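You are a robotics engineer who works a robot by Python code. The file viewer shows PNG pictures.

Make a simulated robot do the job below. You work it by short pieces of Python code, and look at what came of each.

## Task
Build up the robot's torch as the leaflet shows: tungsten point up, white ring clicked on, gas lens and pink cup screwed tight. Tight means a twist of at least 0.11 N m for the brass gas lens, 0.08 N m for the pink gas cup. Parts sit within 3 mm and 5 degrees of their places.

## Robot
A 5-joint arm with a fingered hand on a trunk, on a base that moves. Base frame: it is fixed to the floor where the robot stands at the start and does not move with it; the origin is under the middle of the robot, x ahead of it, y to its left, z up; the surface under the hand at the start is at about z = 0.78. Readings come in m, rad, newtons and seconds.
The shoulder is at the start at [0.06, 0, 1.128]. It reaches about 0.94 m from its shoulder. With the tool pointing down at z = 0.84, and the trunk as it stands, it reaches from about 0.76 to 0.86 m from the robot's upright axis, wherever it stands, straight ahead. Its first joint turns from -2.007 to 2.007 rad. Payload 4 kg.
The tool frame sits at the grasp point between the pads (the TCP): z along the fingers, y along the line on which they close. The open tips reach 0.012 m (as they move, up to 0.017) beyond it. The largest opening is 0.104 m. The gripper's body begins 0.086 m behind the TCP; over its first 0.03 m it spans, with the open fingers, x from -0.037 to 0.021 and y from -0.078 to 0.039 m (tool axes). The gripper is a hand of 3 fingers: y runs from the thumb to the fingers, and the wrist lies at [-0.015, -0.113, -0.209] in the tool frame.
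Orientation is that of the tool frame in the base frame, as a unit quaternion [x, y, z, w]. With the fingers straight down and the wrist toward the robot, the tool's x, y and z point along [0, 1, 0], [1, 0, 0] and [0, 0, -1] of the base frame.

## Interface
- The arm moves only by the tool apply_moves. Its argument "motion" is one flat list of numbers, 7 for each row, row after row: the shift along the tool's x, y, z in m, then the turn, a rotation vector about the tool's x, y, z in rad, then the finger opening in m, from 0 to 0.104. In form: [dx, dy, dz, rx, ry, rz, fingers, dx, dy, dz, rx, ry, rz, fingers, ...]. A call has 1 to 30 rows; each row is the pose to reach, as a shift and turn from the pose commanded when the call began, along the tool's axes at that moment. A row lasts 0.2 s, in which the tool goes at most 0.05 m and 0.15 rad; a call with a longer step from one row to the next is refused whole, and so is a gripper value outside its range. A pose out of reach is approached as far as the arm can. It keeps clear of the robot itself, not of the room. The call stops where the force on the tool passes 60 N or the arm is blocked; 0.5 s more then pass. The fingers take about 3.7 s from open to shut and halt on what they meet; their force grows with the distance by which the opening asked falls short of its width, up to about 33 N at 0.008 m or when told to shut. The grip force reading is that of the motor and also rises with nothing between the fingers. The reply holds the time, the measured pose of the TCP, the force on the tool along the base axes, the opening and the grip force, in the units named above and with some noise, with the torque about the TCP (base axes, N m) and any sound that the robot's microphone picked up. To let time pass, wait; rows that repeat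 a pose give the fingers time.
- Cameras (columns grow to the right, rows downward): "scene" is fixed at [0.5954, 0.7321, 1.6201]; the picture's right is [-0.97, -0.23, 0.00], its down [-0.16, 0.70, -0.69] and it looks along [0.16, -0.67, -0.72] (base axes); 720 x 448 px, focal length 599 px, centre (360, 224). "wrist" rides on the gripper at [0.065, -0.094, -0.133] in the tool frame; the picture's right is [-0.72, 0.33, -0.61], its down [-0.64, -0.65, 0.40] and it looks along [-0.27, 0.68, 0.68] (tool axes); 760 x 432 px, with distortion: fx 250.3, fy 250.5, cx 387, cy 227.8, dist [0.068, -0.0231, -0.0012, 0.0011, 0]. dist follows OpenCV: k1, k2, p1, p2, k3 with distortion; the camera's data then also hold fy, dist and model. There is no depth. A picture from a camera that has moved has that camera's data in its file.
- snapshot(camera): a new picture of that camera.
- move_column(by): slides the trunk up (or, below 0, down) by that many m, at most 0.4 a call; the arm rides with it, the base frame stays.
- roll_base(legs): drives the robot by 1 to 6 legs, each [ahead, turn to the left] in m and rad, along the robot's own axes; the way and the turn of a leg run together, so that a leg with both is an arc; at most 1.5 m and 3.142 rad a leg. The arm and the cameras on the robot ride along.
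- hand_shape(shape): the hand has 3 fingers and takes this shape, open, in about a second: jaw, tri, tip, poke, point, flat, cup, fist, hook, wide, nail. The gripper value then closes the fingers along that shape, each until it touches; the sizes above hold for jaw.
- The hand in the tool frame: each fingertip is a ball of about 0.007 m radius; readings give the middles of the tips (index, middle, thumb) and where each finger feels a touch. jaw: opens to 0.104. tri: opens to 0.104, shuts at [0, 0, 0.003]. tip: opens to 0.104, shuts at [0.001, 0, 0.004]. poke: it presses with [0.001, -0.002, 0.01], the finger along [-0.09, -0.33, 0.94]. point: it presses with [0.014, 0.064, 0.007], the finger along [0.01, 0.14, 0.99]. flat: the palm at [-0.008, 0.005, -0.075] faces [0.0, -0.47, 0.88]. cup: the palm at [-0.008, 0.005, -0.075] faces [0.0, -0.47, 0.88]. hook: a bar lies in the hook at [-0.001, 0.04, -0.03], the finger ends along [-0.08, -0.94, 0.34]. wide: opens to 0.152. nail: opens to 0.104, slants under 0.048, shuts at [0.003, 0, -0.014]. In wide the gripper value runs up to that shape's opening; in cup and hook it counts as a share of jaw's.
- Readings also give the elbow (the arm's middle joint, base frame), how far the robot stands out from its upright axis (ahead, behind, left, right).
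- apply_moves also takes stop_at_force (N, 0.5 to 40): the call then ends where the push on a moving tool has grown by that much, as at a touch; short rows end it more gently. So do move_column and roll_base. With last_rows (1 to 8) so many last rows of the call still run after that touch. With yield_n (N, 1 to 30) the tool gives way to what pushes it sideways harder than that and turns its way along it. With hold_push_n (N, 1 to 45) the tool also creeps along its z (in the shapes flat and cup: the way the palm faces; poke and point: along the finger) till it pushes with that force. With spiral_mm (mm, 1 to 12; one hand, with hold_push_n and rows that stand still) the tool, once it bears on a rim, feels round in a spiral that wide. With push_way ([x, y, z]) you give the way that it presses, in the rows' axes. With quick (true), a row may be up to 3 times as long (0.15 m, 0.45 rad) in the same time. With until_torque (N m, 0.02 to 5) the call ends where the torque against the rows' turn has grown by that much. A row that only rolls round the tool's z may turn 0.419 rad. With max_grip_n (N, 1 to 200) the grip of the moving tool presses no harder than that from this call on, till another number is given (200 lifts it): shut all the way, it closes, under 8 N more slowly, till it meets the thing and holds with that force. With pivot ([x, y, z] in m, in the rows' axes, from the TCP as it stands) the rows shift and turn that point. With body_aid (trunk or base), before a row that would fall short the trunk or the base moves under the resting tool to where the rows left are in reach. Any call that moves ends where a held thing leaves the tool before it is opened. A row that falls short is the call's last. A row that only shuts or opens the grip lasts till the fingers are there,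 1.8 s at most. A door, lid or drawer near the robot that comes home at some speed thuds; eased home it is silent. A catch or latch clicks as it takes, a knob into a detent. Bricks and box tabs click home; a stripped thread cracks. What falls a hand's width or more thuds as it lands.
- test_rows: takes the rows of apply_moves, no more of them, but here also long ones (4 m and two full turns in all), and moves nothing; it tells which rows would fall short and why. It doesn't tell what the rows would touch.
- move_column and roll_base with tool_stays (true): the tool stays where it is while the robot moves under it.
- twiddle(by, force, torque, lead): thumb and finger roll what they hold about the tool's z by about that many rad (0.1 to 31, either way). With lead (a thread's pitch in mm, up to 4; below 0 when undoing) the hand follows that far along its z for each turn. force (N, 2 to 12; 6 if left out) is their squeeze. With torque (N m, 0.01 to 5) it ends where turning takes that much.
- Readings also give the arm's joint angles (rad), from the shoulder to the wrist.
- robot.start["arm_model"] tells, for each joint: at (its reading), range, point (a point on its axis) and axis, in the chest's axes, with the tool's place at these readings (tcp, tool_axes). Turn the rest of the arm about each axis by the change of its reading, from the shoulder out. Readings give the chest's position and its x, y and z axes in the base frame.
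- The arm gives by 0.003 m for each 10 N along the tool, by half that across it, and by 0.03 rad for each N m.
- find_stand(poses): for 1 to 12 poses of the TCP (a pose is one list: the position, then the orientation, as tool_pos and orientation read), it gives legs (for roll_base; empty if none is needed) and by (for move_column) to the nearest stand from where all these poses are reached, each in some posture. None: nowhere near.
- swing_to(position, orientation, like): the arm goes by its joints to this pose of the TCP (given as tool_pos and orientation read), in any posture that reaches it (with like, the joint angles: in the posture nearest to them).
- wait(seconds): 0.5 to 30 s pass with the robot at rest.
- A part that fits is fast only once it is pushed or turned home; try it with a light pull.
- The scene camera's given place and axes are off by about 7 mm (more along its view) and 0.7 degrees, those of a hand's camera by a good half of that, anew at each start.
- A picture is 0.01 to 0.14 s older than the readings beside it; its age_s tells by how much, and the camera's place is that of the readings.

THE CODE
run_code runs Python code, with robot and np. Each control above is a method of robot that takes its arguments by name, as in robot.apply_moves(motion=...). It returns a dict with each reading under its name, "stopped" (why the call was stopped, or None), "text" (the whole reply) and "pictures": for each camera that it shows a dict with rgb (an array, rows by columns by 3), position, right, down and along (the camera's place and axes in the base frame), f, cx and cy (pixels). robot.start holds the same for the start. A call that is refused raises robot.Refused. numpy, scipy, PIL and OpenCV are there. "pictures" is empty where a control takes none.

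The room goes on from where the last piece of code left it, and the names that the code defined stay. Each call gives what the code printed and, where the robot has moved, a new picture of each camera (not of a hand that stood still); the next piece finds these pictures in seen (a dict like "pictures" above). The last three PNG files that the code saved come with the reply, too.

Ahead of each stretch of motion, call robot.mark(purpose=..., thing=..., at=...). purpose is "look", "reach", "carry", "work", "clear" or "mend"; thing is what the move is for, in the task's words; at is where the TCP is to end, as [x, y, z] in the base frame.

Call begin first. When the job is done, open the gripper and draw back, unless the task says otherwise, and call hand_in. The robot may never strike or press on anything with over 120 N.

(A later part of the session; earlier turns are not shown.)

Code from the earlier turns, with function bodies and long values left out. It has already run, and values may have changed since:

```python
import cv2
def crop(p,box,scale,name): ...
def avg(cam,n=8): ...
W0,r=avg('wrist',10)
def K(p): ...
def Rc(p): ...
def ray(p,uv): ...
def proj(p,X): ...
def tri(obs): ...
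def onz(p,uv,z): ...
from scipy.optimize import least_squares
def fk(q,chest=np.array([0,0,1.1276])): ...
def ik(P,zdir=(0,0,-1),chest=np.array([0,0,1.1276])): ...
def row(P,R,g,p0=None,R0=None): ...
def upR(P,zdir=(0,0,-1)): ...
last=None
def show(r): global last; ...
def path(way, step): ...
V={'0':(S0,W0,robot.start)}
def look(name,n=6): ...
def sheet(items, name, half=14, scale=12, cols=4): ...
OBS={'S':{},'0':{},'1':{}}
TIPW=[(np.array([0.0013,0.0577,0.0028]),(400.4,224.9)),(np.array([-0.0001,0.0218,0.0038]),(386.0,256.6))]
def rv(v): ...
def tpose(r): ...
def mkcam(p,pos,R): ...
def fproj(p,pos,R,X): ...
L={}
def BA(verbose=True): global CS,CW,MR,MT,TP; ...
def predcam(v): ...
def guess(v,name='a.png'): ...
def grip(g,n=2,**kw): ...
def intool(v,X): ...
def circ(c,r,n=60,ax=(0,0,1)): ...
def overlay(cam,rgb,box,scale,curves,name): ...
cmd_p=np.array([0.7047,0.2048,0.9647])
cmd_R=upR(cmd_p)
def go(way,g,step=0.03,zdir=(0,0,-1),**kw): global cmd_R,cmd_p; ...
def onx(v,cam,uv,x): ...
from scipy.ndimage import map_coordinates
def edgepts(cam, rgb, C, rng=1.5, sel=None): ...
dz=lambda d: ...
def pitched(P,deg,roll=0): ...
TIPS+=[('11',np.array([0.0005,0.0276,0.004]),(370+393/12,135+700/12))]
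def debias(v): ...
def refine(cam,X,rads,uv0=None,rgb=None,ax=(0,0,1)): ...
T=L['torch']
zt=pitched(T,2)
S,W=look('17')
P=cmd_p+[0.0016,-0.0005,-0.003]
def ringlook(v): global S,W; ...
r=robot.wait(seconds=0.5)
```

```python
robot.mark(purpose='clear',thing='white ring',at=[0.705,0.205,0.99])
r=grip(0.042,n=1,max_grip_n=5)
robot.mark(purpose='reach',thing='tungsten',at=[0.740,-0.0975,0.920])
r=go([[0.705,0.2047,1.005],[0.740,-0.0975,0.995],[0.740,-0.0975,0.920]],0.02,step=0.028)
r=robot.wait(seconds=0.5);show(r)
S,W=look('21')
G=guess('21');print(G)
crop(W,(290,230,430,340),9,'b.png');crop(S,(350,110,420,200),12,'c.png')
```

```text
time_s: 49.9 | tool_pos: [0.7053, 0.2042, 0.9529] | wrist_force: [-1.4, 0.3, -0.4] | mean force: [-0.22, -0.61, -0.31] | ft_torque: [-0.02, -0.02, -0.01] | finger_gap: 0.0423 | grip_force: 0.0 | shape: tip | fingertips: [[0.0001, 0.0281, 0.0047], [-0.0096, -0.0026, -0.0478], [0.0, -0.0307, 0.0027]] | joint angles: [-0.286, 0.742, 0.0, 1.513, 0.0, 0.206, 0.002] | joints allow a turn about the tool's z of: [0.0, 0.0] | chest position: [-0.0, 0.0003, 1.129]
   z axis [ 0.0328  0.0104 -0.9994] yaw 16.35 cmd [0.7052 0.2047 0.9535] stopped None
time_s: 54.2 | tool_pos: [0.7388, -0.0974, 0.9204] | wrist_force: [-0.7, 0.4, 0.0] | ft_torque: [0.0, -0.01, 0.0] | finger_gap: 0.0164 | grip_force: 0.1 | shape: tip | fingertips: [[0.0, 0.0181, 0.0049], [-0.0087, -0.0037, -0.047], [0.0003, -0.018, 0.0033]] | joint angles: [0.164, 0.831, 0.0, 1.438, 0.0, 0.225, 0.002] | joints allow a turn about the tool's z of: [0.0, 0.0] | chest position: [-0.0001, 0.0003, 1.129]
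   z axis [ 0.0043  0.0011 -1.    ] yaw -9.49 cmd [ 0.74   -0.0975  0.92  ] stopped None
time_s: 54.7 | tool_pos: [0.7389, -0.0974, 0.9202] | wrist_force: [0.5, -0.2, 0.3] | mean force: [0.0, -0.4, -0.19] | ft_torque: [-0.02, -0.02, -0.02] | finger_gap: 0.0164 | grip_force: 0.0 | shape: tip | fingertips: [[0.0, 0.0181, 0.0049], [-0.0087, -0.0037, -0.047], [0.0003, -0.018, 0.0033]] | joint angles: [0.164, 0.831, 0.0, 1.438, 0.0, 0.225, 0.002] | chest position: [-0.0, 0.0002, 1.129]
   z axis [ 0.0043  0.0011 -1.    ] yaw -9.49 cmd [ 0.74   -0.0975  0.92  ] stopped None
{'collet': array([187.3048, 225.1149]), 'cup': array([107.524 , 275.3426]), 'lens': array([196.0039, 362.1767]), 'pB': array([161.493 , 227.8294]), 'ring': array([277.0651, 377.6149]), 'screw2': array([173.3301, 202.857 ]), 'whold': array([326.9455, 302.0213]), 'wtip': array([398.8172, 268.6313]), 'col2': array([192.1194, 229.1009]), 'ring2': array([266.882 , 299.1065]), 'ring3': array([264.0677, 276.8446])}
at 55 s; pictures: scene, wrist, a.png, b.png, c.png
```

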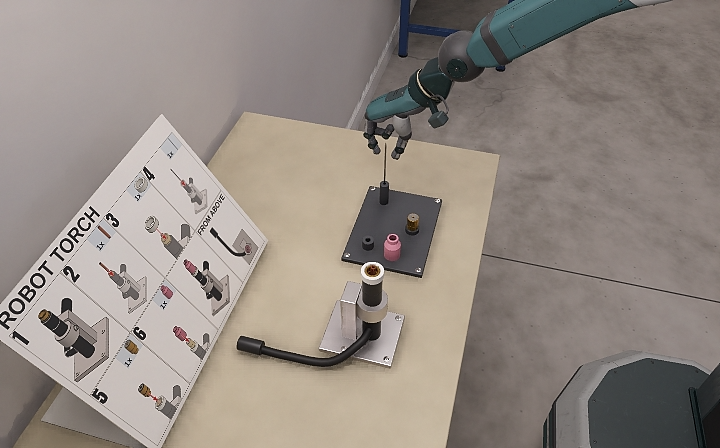

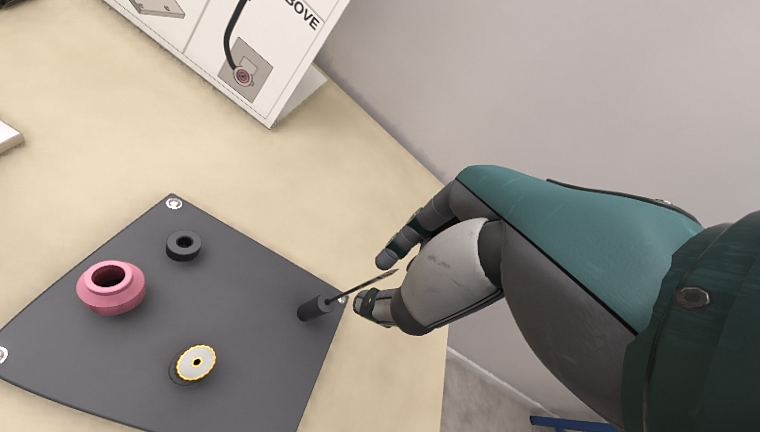

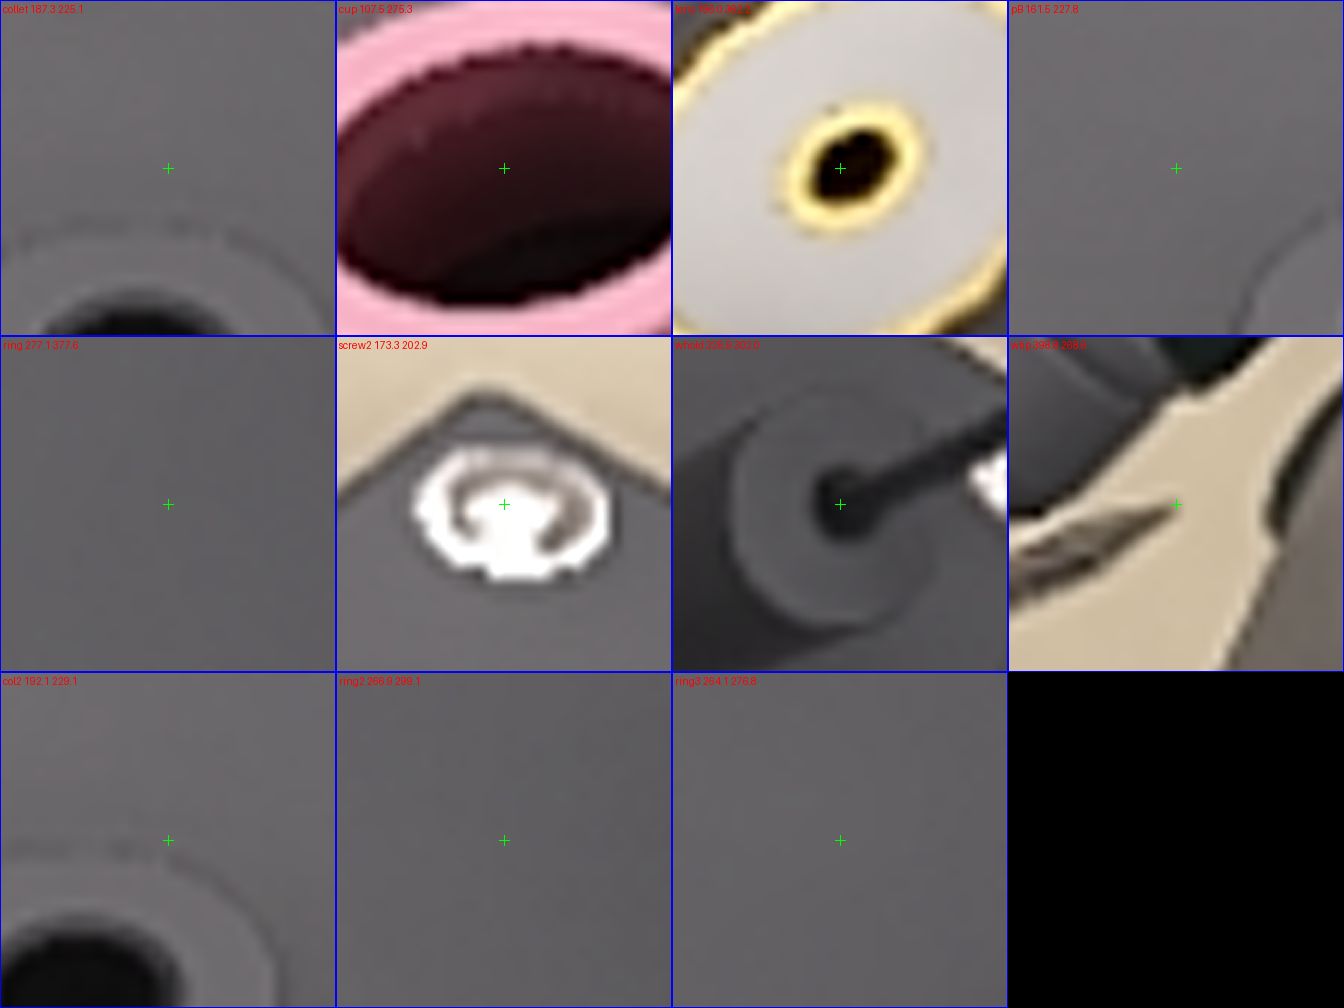

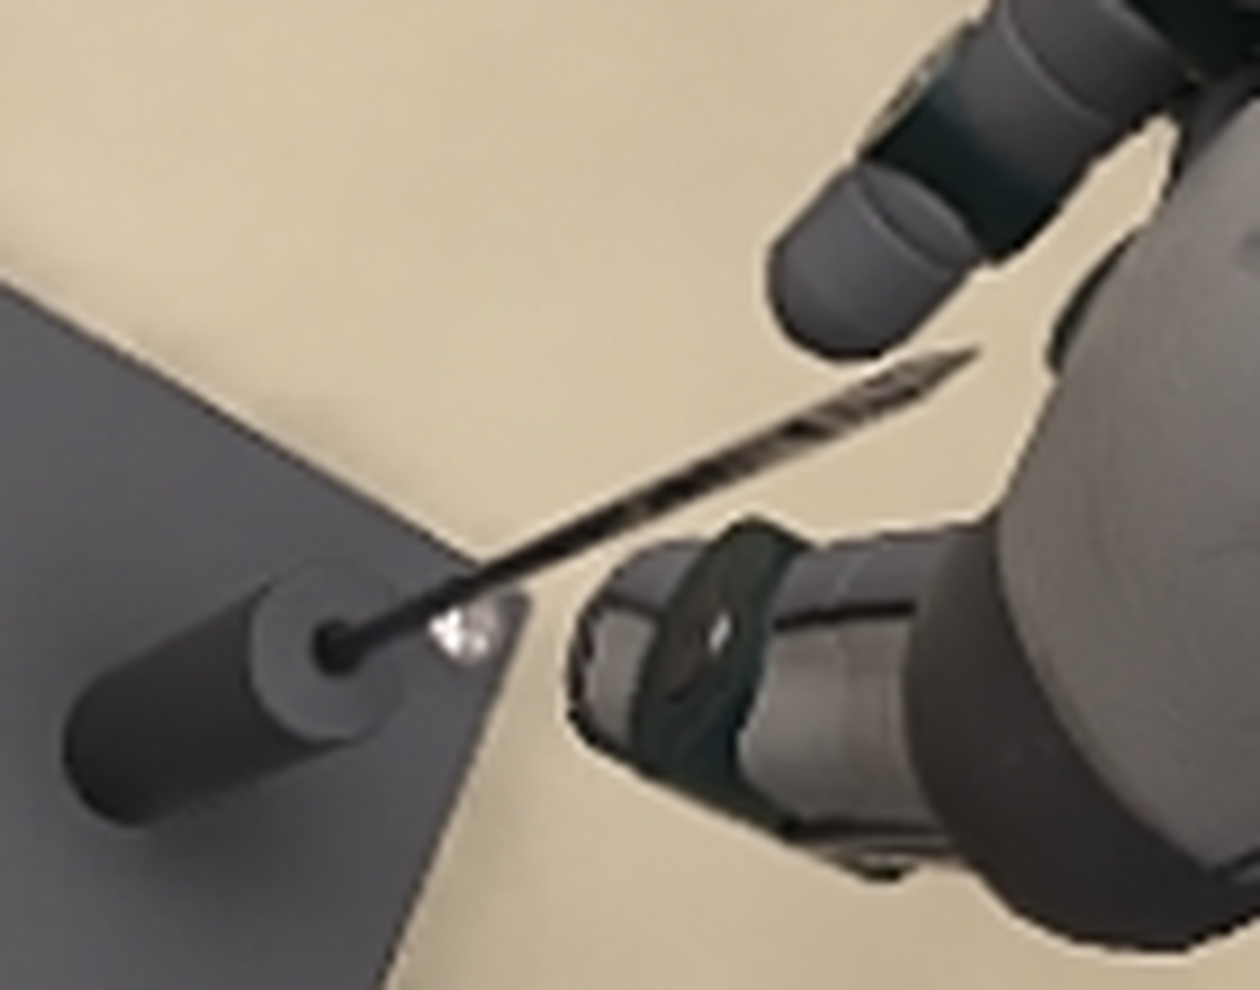

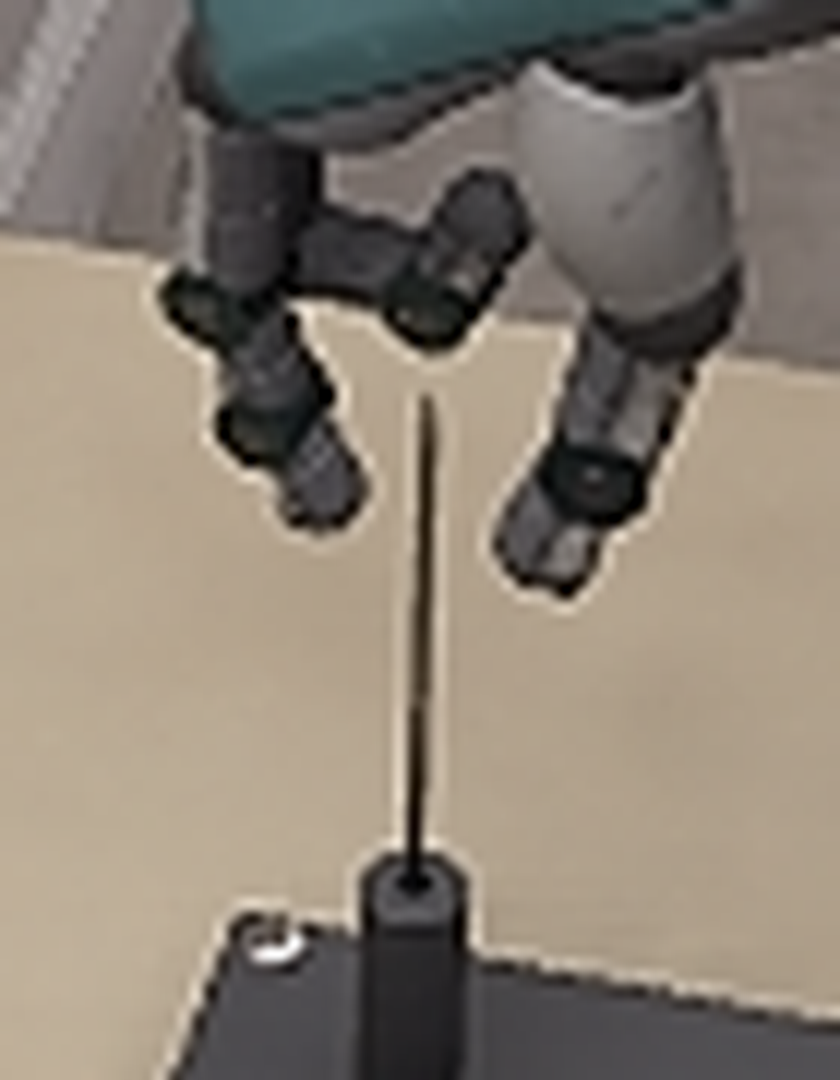

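```python
c=predcam('21')
OBS['21']=dict(lens=(197.05,362.1),screw2=(174.1,203.5),whold=(327.3,302.0),wtip=(399.0,268.9));debias('21')
OBS['21']['cup']=refine(c,L['cup'],[0.0064],(108.9,276))
TIPW.append((np.array([0.0,0.0181,0.0049]),(290+844/9,230+285/9)))
TIPS+=[('21',np.array([0.0,0.0181,0.0049]),(350+323/12,110+490/12))]
BA()
a,b=intool('21',L['wtip']),intool('21',L['whold']);print(a,b,a+(b-a)*(0.0037-a[2])/(b[2]-a[2]))
def linefit(rgb,p0,p1,hw=3.5,n=40,dark=True):
    # centre line of a thin rod between two picture points
    p0=np.array(p0,float);p1=np.array(p1,float);d=(p1-p0)/np.linalg.norm(p1-p0);nn=np.array([-d[1],d[0]])
    t=np.linspace(0,1,n);s=np.arange(-hw,hw+.01,0.1);P=p0+t[:,None,None]*(p1-p0)+s[None,:,None]*nn
    I=map_coordinates(rgb.astype(float).mean(2),[P[...,1]-.5,P[...,0]-.5],order=3)
    g=np.gradient(I,axis=1);lo=s[g.argmin(1)];hi=s[g.argmax(1)];m=(lo+hi)/2
    x=least_squares(lambda x:x[0]+x[1]*t-m,[0,0],loss='cauchy',f_scale=0.2).x
    return p0+x[0]*nn,p1+(x[0]+x[1])*nn,np.median(abs(hi-lo))
print(linefit(W['rgb'],(352,290.5),(390,273)))
```

```text
S collet(-0.2,0.2) cup(0.0,-0.1) lens(0.2,-0.1) ring(0.0,0.0) whold(0.2,0.1) screw1(-0.1,-0.0) screw2(-0.4,-0.2) torch(-0.0,0.2) pA(-0.1,0.0) pB(-0.0,-0.2) L1(-0.0,0.0) wtip(0.4,0.1) col2(0.0,0.1) ctop(0.0,0.1) ring2(-0.0,-0.1) ring3(-0.0,-0.0) rms 0.14
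0 collet(-0.4,-0.1) cup(0.2,0.1) lens(-0.1,0.2) ring(0.0,-0.0) whold(0.1,-0.1) screw1(0.3,0.1) screw2(0.0,0.2) torch(0.0,-0.1) pA(-0.2,-0.2) pB(0.0,-0.2) pC(0.5,-0.1) L1(-0.2,0.1) rms 0.19
1 pB(0.2,0.2) pC(-0.4,0.1) screw1(-0.0,-0.1) L1(0.2,-0.0) collet(-0.1,-0.0) screw2(-0.2,0.2) cup(0.1,-0.0) lens(-0.1,-0.1) whold(-0.3,0.1) wtip(0.4,-0.1) rms 0.18
2 collet(0.3,0.1) cup(-0.1,-0.0) pC(-0.1,0.0) screw1(-0.0,-0.1) screw2(0.1,0.0) whold(-0.2,-0.1) rms 0.12
4 cup(-0.0,0.1) pC(0.2,-0.1) screw1(-0.1,0.1) screw2(-0.2,0.0) whold(0.1,-0.1) col2(0.0,-0.0) rms 0.10
7 pA(0.1,0.1) pB(-0.4,-0.1) screw2(0.1,-0.0) torch(0.1,0.0) rms 0.16
10 pA(0.1,0.1) pB(-0.3,-0.1) screw2(0.2,-0.1) torch(-0.0,0.1) ctop(0.0,-0.0) rms 0.12
11 cup(-0.2,-0.0) lens(0.1,-0.0) screw1(0.0,0.0) screw2(0.1,-0.0) whold(0.3,0.0) wtip(-0.2,0.0) ring2(-0.0,0.0) rms 0.11
13 lens(-0.0,-0.1) screw2(-0.0,0.0) screw1(-0.0,0.0) cup(0.1,0.0) ring3(-0.0,0.0) rms 0.03
21 lens(-0.0,0.1) screw2(-0.1,-0.1) whold(-0.0,0.1) wtip(-0.0,-0.0) cup(0.1,-0.1) rms 0.07
tipw [-0.5529 -0.084 ]
tipw [0.243  0.5855]
tipw [ 0.4512 -0.0311]
tipw [0.3145 0.4706]
tipw [-0.3491 -0.426 ]
tipw [-0.1717 -0.4553]
tips [-0.1842 -0.3159]
tips [-0.1863 -0.2421]
tips [0.0782 0.1206]
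tips [ 0.54   -0.3906]
tips [-0.048   0.2879]
tips [-0.2951 -0.3243]
tips [0.2386 0.3699]
tips [-0.321   0.5214]
scene [ 0.0053  0.002  -0.0018  0.0048 -0.0065 -0.0131] mount [-0.0019  0.0018 -0.001   0.0032  0.0039 -0.0044]
view 0 [0.5649 0.0065 1.0193] [ 0.0002  0.      0.0001  0.0004  0.0002 -0.0013]
view 1 [0.7345 0.0201 0.9311] [-0.001   0.001  -0.0004 -0.0001 -0.0004  0.0012]
view 2 [0.7466 0.0209 0.839 ] [ 0.     -0.0005 -0.0004  0.0009 -0.0003 -0.0001]
view 4 [0.7476 0.022  0.839 ] [-0.0001 -0.0002  0.0009 -0.0005  0.0003 -0.    ]
view 7 [0.7025 0.2048 1.0075] [ 0.0001  0.0001  0.0001  0.0005  0.0001 -0.0001]
view 10 [0.7037 0.2052 1.0007] [-0.0005 -0.0001  0.0001 -0.0001 -0.0001  0.0001]
view 11 [ 0.6759 -0.0945  0.8236] [ 0.0003 -0.0001 -0.0006 -0.0014  0.0002  0.0007]
view 13 [ 0.7336 -0.0567  0.8197] [ 0.0011 -0.0004 -0.0001  0.0001  0.0002  0.    ]
view 21 [ 0.7387 -0.0971  0.9206] [-0.0002  0.0003  0.0004  0.0007  0.0001 -0.0005]
L1 [1.0814 0.0341 1.0476]
col2 [0.7456 0.0184 0.8415]
collet [0.7468 0.0224 0.8412]
ctop [0.7016 0.2057 0.9619]
cup [0.6999 0.0341 0.8389]
lens [ 0.6735 -0.0332  0.8279]
pA [0.6707 0.2468 0.7923]
pB [0.6658 0.1669 0.7923]
pC [0.7356 0.1628 0.7922]
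ring [ 0.6809 -0.0944  0.8026]
ring2 [ 0.7331 -0.0561  0.8038]
ring3 [ 0.7504 -0.0442  0.803 ]
screw1 [0.6483 0.0593 0.793 ]
screw2 [0.7796 0.0513 0.793 ]
torch [0.7028 0.2051 0.9526]
whold [ 0.7393 -0.0969  0.842 ]
wtip [ 0.7392 -0.0971  0.9418]
[ 0.0001  0.0005 -0.0212] [0.     0.0003 0.0786] [0.0001 0.0005 0.0037]
(array([352.0736, 290.6598]), array([389.9933, 272.9854]), np.float64(3.8000000000000034))
at 55 s; pictures: none, as the robot has not moved
```

```python
r=go(cmd_p+cmd_R@[-0.0007,0.0013,0],0.02)
S,W=look('22')
CT=mkcam(W0,MT,MR)   # wrist camera in the tool frame
def localize(v,obs):
    p0,R0=tpose(V[v][2]);X=np.array([L[n] for n in obs]);U=np.array(list(obs.values()))
    def f(x):
        p,R=p0+x[:3],rv(x[3:])@R0
        return np.r_[((fproj(W0,p+R@MT,R@MR,X)-U)/0.2).ravel(),x[:3]/0.001,x[3:]/0.002]
    s=least_squares(f,np.zeros(6),x_scale=1e-3,loss='soft_l1',f_scale=2);x=s.x
    p,R=p0+x[:3],rv(x[3:])@R0;TP[v]=(p,R);CW[v]=mkcam(V[v][1],p+R@MT,R@MR)
    print('pose',v,p,'corr',x,'res',s.fun[:-6]*0.2);return p,R
def track(va,vb,names,half=10):
    # follow landmarks from view va to the nearby view vb
    A=cv2.cvtColor(V[va][1]['rgb'],cv2.COLOR_RGB2GRAY);B=cv2.cvtColor(V[vb][1]['rgb'],cv2.COLOR_RGB2GRAY)
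    X=np.array([L[n] for n in names]);a=(proj(CW[va],X)-.5).astype(np.float32);b=(proj(predcam(vb),X)-.5).astype(np.float32)
    b,st,_=cv2.calcOpticalFlowPyrLK(A,B,a,b,winSize=(2*half+1,)*2,maxLevel=0,flags=cv2.OPTFLOW_USE_INITIAL_FLOW,criteria=(3,60,0.003))
    return {n:tuple(u+.5) for n,u,s in zip(names,b,st) if s}
localize('22',track('21','22',['lens','screw2','whold','cup'],14))
a,b=intool('22',L['wtip']),intool('22',L['whold']);print(a+(b-a)*(0.0037-a[2])/(b[2]-a[2]))
print(linefit(W['rgb'],(352,290.5),(390,273)))
```

```text
time_s: 55.1 | tool_pos: [0.7407, -0.097, 0.9215] | wrist_force: [0.5, 0.6, 0.3] | ft_torque: [-0.06, 0.0, 0.0] | finger_gap: 0.0164 | grip_force: 0.0 | shape: tip | fingertips: [[0.0, 0.0181, 0.0049], [-0.0087, -0.0037, -0.047], [0.0003, -0.018, 0.0033]] | joint angles: [0.164, 0.834, 0.0, 1.431, 0.0, 0.229, 0.002] | joints allow a turn about the tool's z of: [0.0, 0.0] | chest position: [-0.0, 0.0002, 1.129]
   z axis [ 0.0043  0.0011 -1.    ] yaw -9.49 cmd [ 0.7412 -0.0984  0.92  ] stopped None
pose 22 [ 0.74   -0.0976  0.9201] corr [-0.0007 -0.0006 -0.0014  0.0005  0.0004 -0.0005] res [ 0.1117  0.0653 -0.0322 -0.0221 -0.1713  0.1177  0.0189 -0.0899]
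[ 0.0004 -0.0008  0.0037]
(array([352.2768, 291.1011]), array([390.2668, 273.5794]), np.float64(3.900000000000003))
at 55 s; pictures: scene, wrist
```

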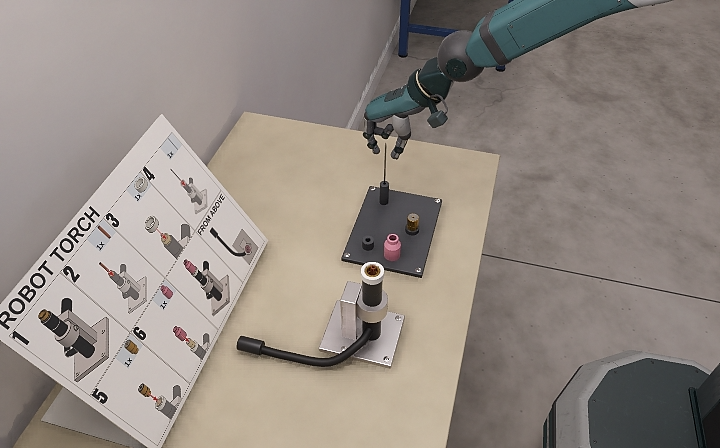

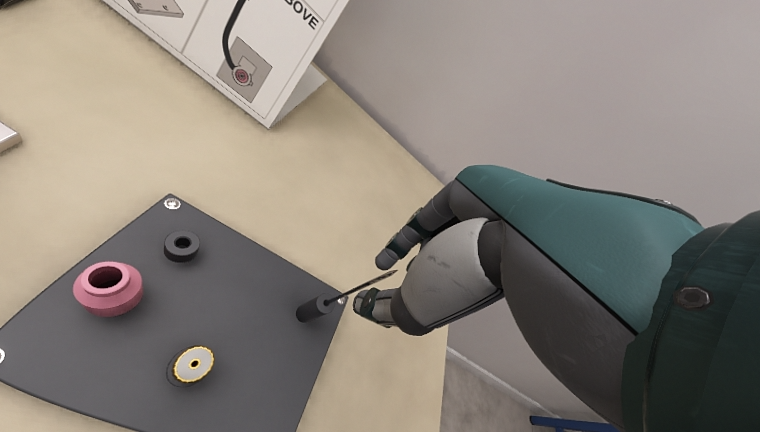

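```python
r=grip(0.0,n=1,max_grip_n=5)
S,W=look('23')
crop(W,(290,230,430,340),9,'b.png');crop(S,(350,110,420,200),12,'c.png')
```

```text
time_s: 56.4 | tool_pos: [0.7411, -0.0966, 0.9218] | wrist_force: [0.7, 3.4, 0.5] | mean force: [0.22, 0.03, 0.12] | ft_torque: [-0.02, -0.02, -0.02] | finger_gap: 0.0 | grip_force: 2.6 | shape: tip | fingertips: [[0.0023, 0.002, 0.0038], [-0.0081, -0.0041, -0.0515], [-0.0001, -0.0093, 0.0027]] | touch: [[-0.0022, -0.0021, 0.0042], -, [-0.0021, -0.0029, 0.0032]] | joint angles: [0.164, 0.834, 0.0, 1.431, 0.0, 0.229, 0.002] | joints allow a turn about the tool's z of: [0.0, 0.0] | chest position: [-0.0, 0.0004, 1.129]
   z axis [ 0.0043  0.0011 -1.    ] yaw -9.49 cmd [ 0.7412 -0.0984  0.92  ] stopped None
at 56 s; pictures: scene, wrist, b.png, c.png
```

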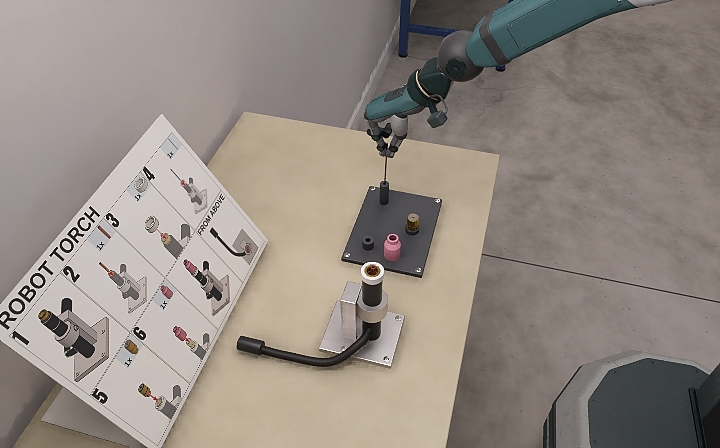

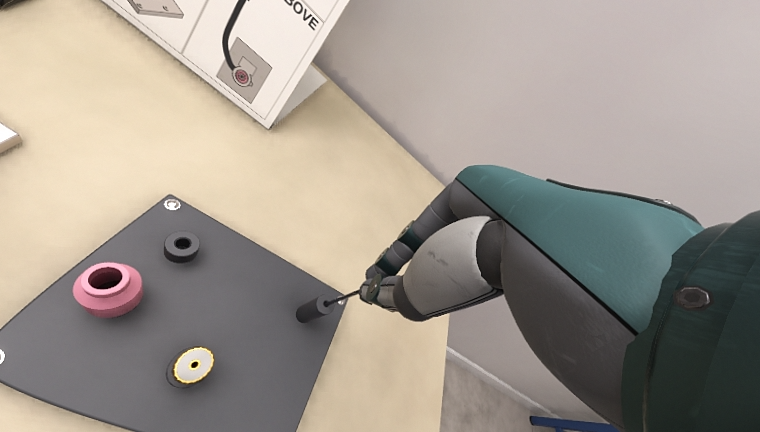

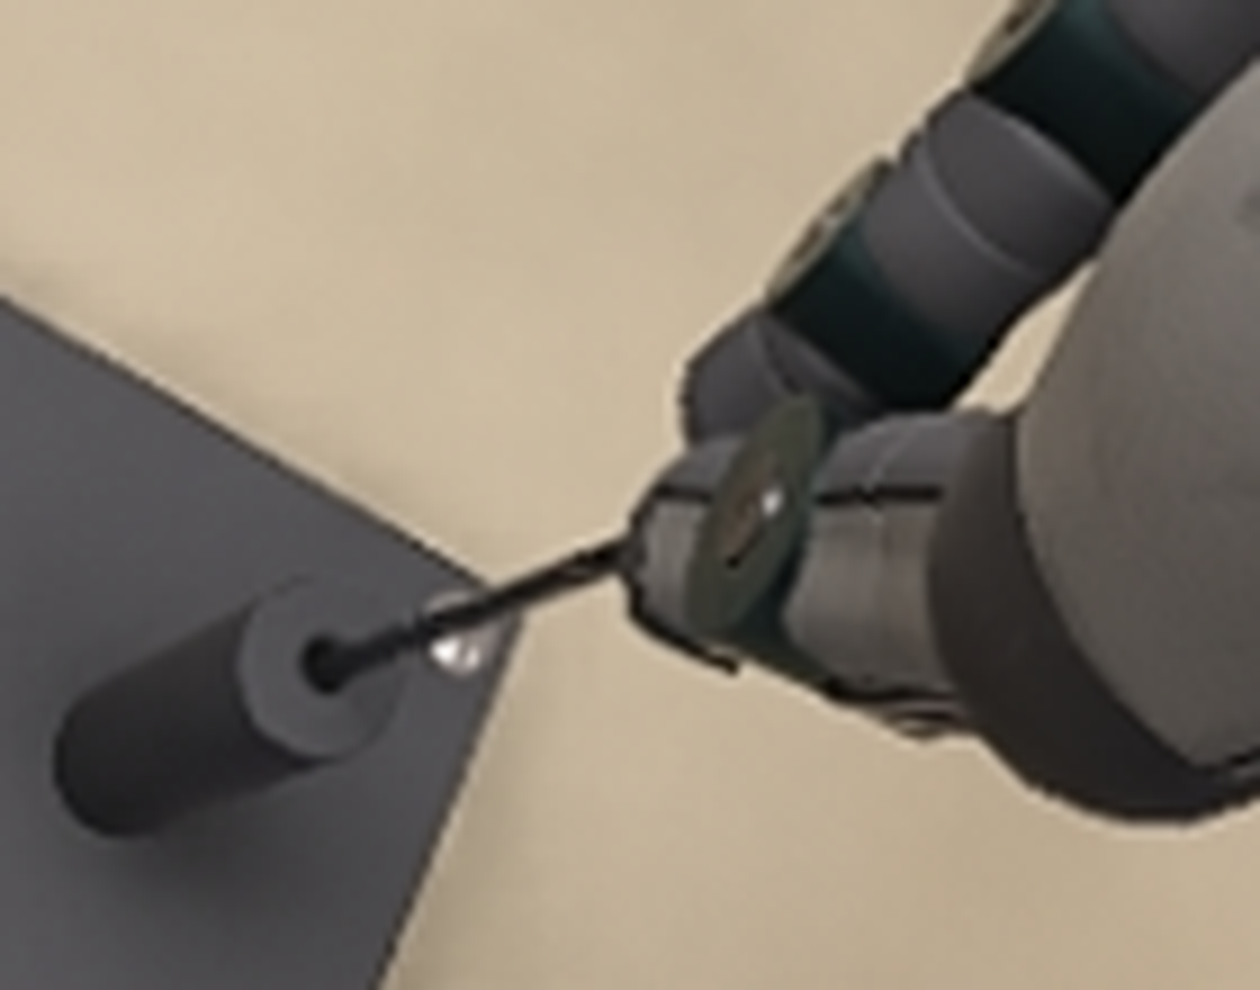

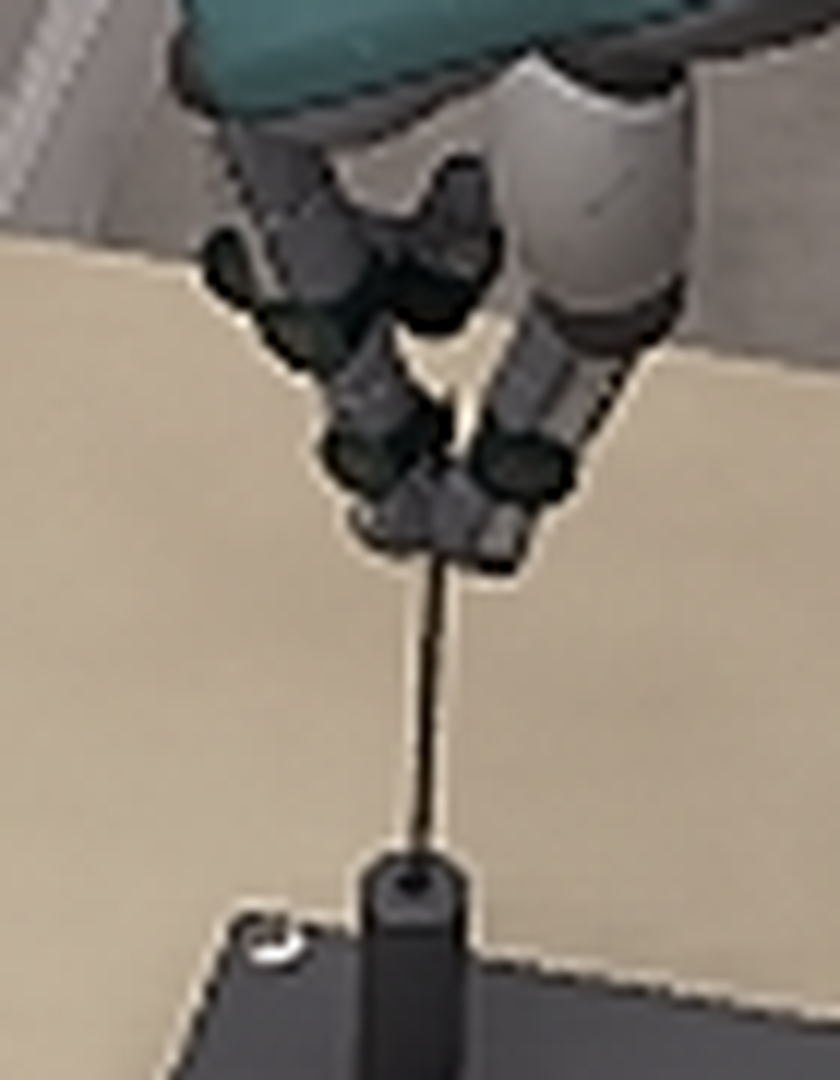

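```python
r=robot.wait(seconds=1.0);show(r)
S,W=look('24')
localize('24',track('21','24',['lens','screw2','cup'],14))
def plane(cam,a,b):
    o,u=ray(cam,a);_,v=ray(cam,b);n=np.cross(u,v);n/=np.linalg.norm(n);return n,n@o
def rod(v,lw,ls):
    (n1,d1),(n2,d2)=plane(CW[v],*lw[:2]),plane(CS,*ls[:2])
    return lambda z:np.linalg.solve([n1,n2,[0,0,1]],[d1,d2,z])
for v,wa,wb,sa,sb in(('22',(335,299),(390,273.6),(385.5,146),(384.6,179)),('24',(333,301.5),(357,292.2),(386.3,158),(385.1,179))):
    lw=linefit(V[v][1]['rgb'],wa,wb,2.5);ls=linefit(V[v][0]['rgb'],sa,sb,2.5);f=rod(v,lw,ls)
    print(lw,ls,f(0.842),f(0.917),intool(v,f(0.917)))
crop(W,(290,230,430,340),9,'b.png');crop(S,(350,110,420,200),12,'c.png')
```

```text
time_s: 57.4 | tool_pos: [0.7404, -0.0963, 0.9202] | wrist_force: [0.8, 4.1, -0.4] | mean force: [0.96, 3.88, 0.34] | ft_torque: [-0.03, 0.02, -0.05] | finger_gap: 0.0 | grip_force: 4.5 | shape: tip | fingertips: [[0.0032, -0.0018, 0.0024], [-0.0092, -0.0033, -0.056], [-0.0023, -0.0082, 0.0044]] | joint angles: [0.164, 0.834, 0.0, 1.431, 0.0, 0.229, 0.002] | chest position: [-0.0, 0.0007, 1.129]
   z axis [ 0.0043  0.0011 -1.    ] yaw -9.49 cmd [ 0.7412 -0.0984  0.92  ] stopped None
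pose 24 [ 0.7401 -0.0964  0.9203] corr [-0.0003 -0.0001  0.0001  0.0002  0.0006  0.0003] res [ 0.0086  0.0478 -0.0475  0.0193  0.0254 -0.0502]
(array([335.0509, 299.1103]), array([390.0198, 273.6429]), np.float64(3.800000000000003)) (array([385.756, 146.007]), array([384.5446, 178.9985]), np.float64(1.3000000000000012)) [ 0.74   -0.0977  0.842 ] [ 0.7396 -0.0973  0.917 ] [ 0.0002 -0.0004  0.0031]
(array([333.281 , 302.2251]), array([357.0515, 292.333 ]), np.float64(3.0000000000000027)) (array([385.7018, 157.9658]), array([384.7222, 178.9784]), np.float64(1.3500000000000012)) [ 0.7399 -0.0986  0.842 ] [ 0.7391 -0.0994  0.917 ] [-0.0032 -0.0004  0.0033]
at 57 s; pictures: scene, wrist, b.png, c.png
```

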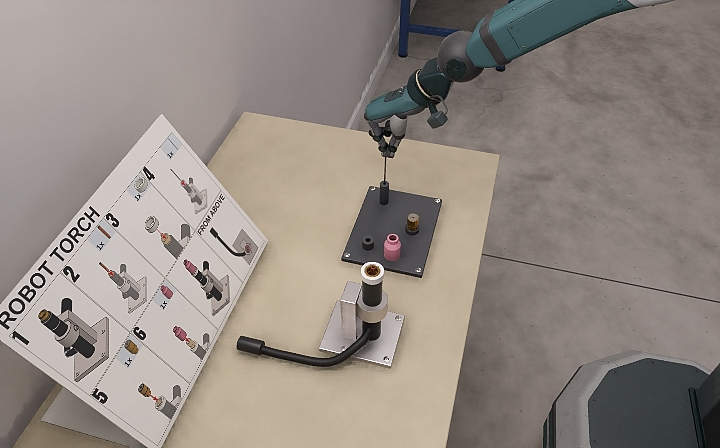

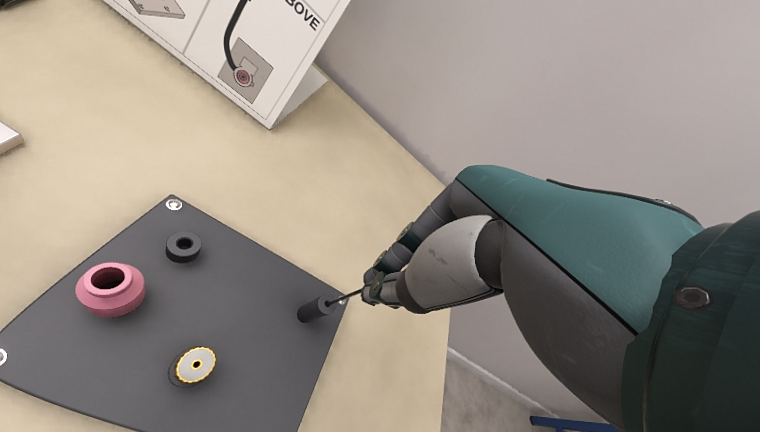

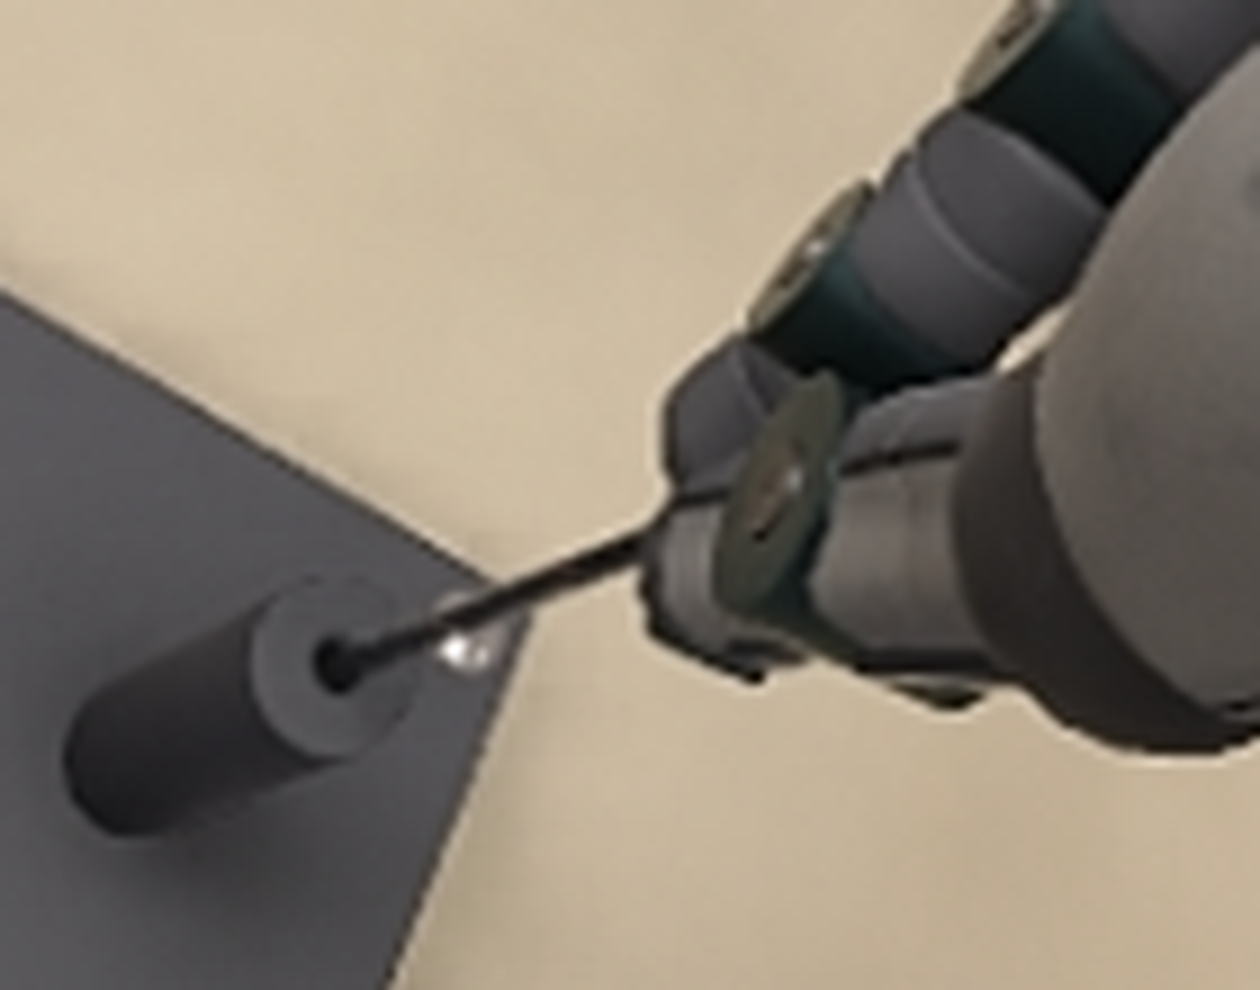

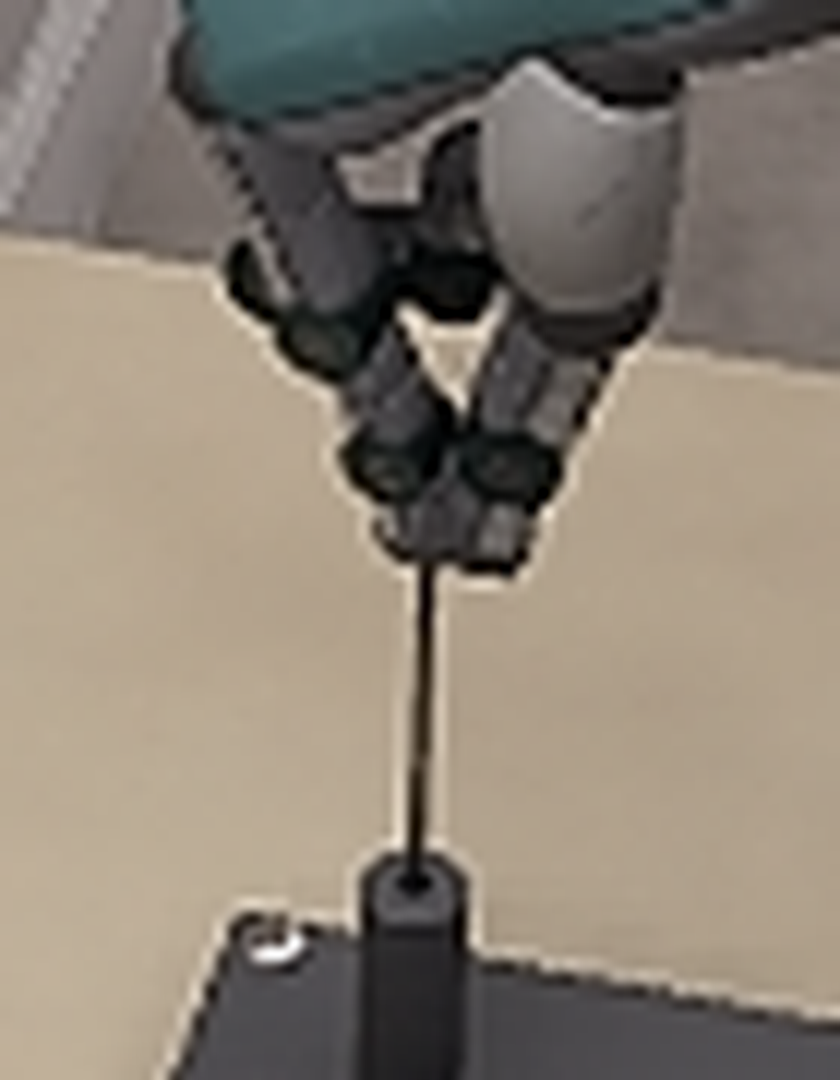

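```python
robot.mark(purpose='mend',thing='tungsten',at=[float(x) for x in cmd_p])
r=grip(0.018,n=2,max_grip_n=2)
S,W=look('25')
localize('25',track('21','25',['lens','screw2','cup'],14))
def rodfit(v,wa,wb,sa,sb):
    lw=linefit(V[v][1]['rgb'],wa,wb,4.5);lw=linefit(V[v][1]['rgb'],lw[0],lw[1],3)
    ls=linefit(V[v][0]['rgb'],sa,sb,2.5);ls=linefit(V[v][0]['rgb'],ls[0],ls[1],2);print(lw,ls);return rod(v,lw,ls)
f=rodfit('25',(335,301),(390,277),(385.7,146),(384.6,179))
print(f(0.842),f(0.917),intool('25',f(0.917)))
crop(W,(290,230,430,340),9,'b.png');crop(S,(350,110,420,200),12,'c.png')
```

```text
time_s: 58.6 | tool_pos: [0.741, -0.0981, 0.9197] | wrist_force: [-0.1, 0.1, -0.4] | mean force: [0.44, 1.73, 0.24] | ft_torque: [-0.02, -0.02, 0.0] | finger_gap: 0.0179 | grip_force: 0.1 | shape: tip | fingertips: [[0.0, 0.017, 0.0036], [-0.009, -0.0036, -0.0468], [-0.0003, -0.0171, 0.003]] | joint angles: [0.166, 0.834, 0.0, 1.431, 0.0, 0.227, 0.002] | joints allow a turn about the tool's z of: [0.0, 0.0] | chest position: [-0.0, 0.0002, 1.129]
   z axis [ 0.0043  0.0011 -1.    ] yaw -9.49 cmd [ 0.7412 -0.0984  0.92  ] stopped None
pose 25 [ 0.74   -0.098   0.9203] corr [-0.001   0.0001  0.0006  0.0003  0.0004 -0.0006] res [-0.007   0.0811  0.0128 -0.0059  0.0024 -0.0606]
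(array([334.5122, 299.8822]), array([389.8166, 276.5797]), np.float64(3.450000000000003)) (array([386.123 , 146.0141]), array([384.7918, 179.0064]), np.float64(1.4000000000000012))
[ 0.7396 -0.0979  0.842 ] [ 0.7393 -0.0994  0.917 ] [-0.0015 -0.0005  0.0033]
at 59 s; pictures: scene, wrist, b.png, c.png
```

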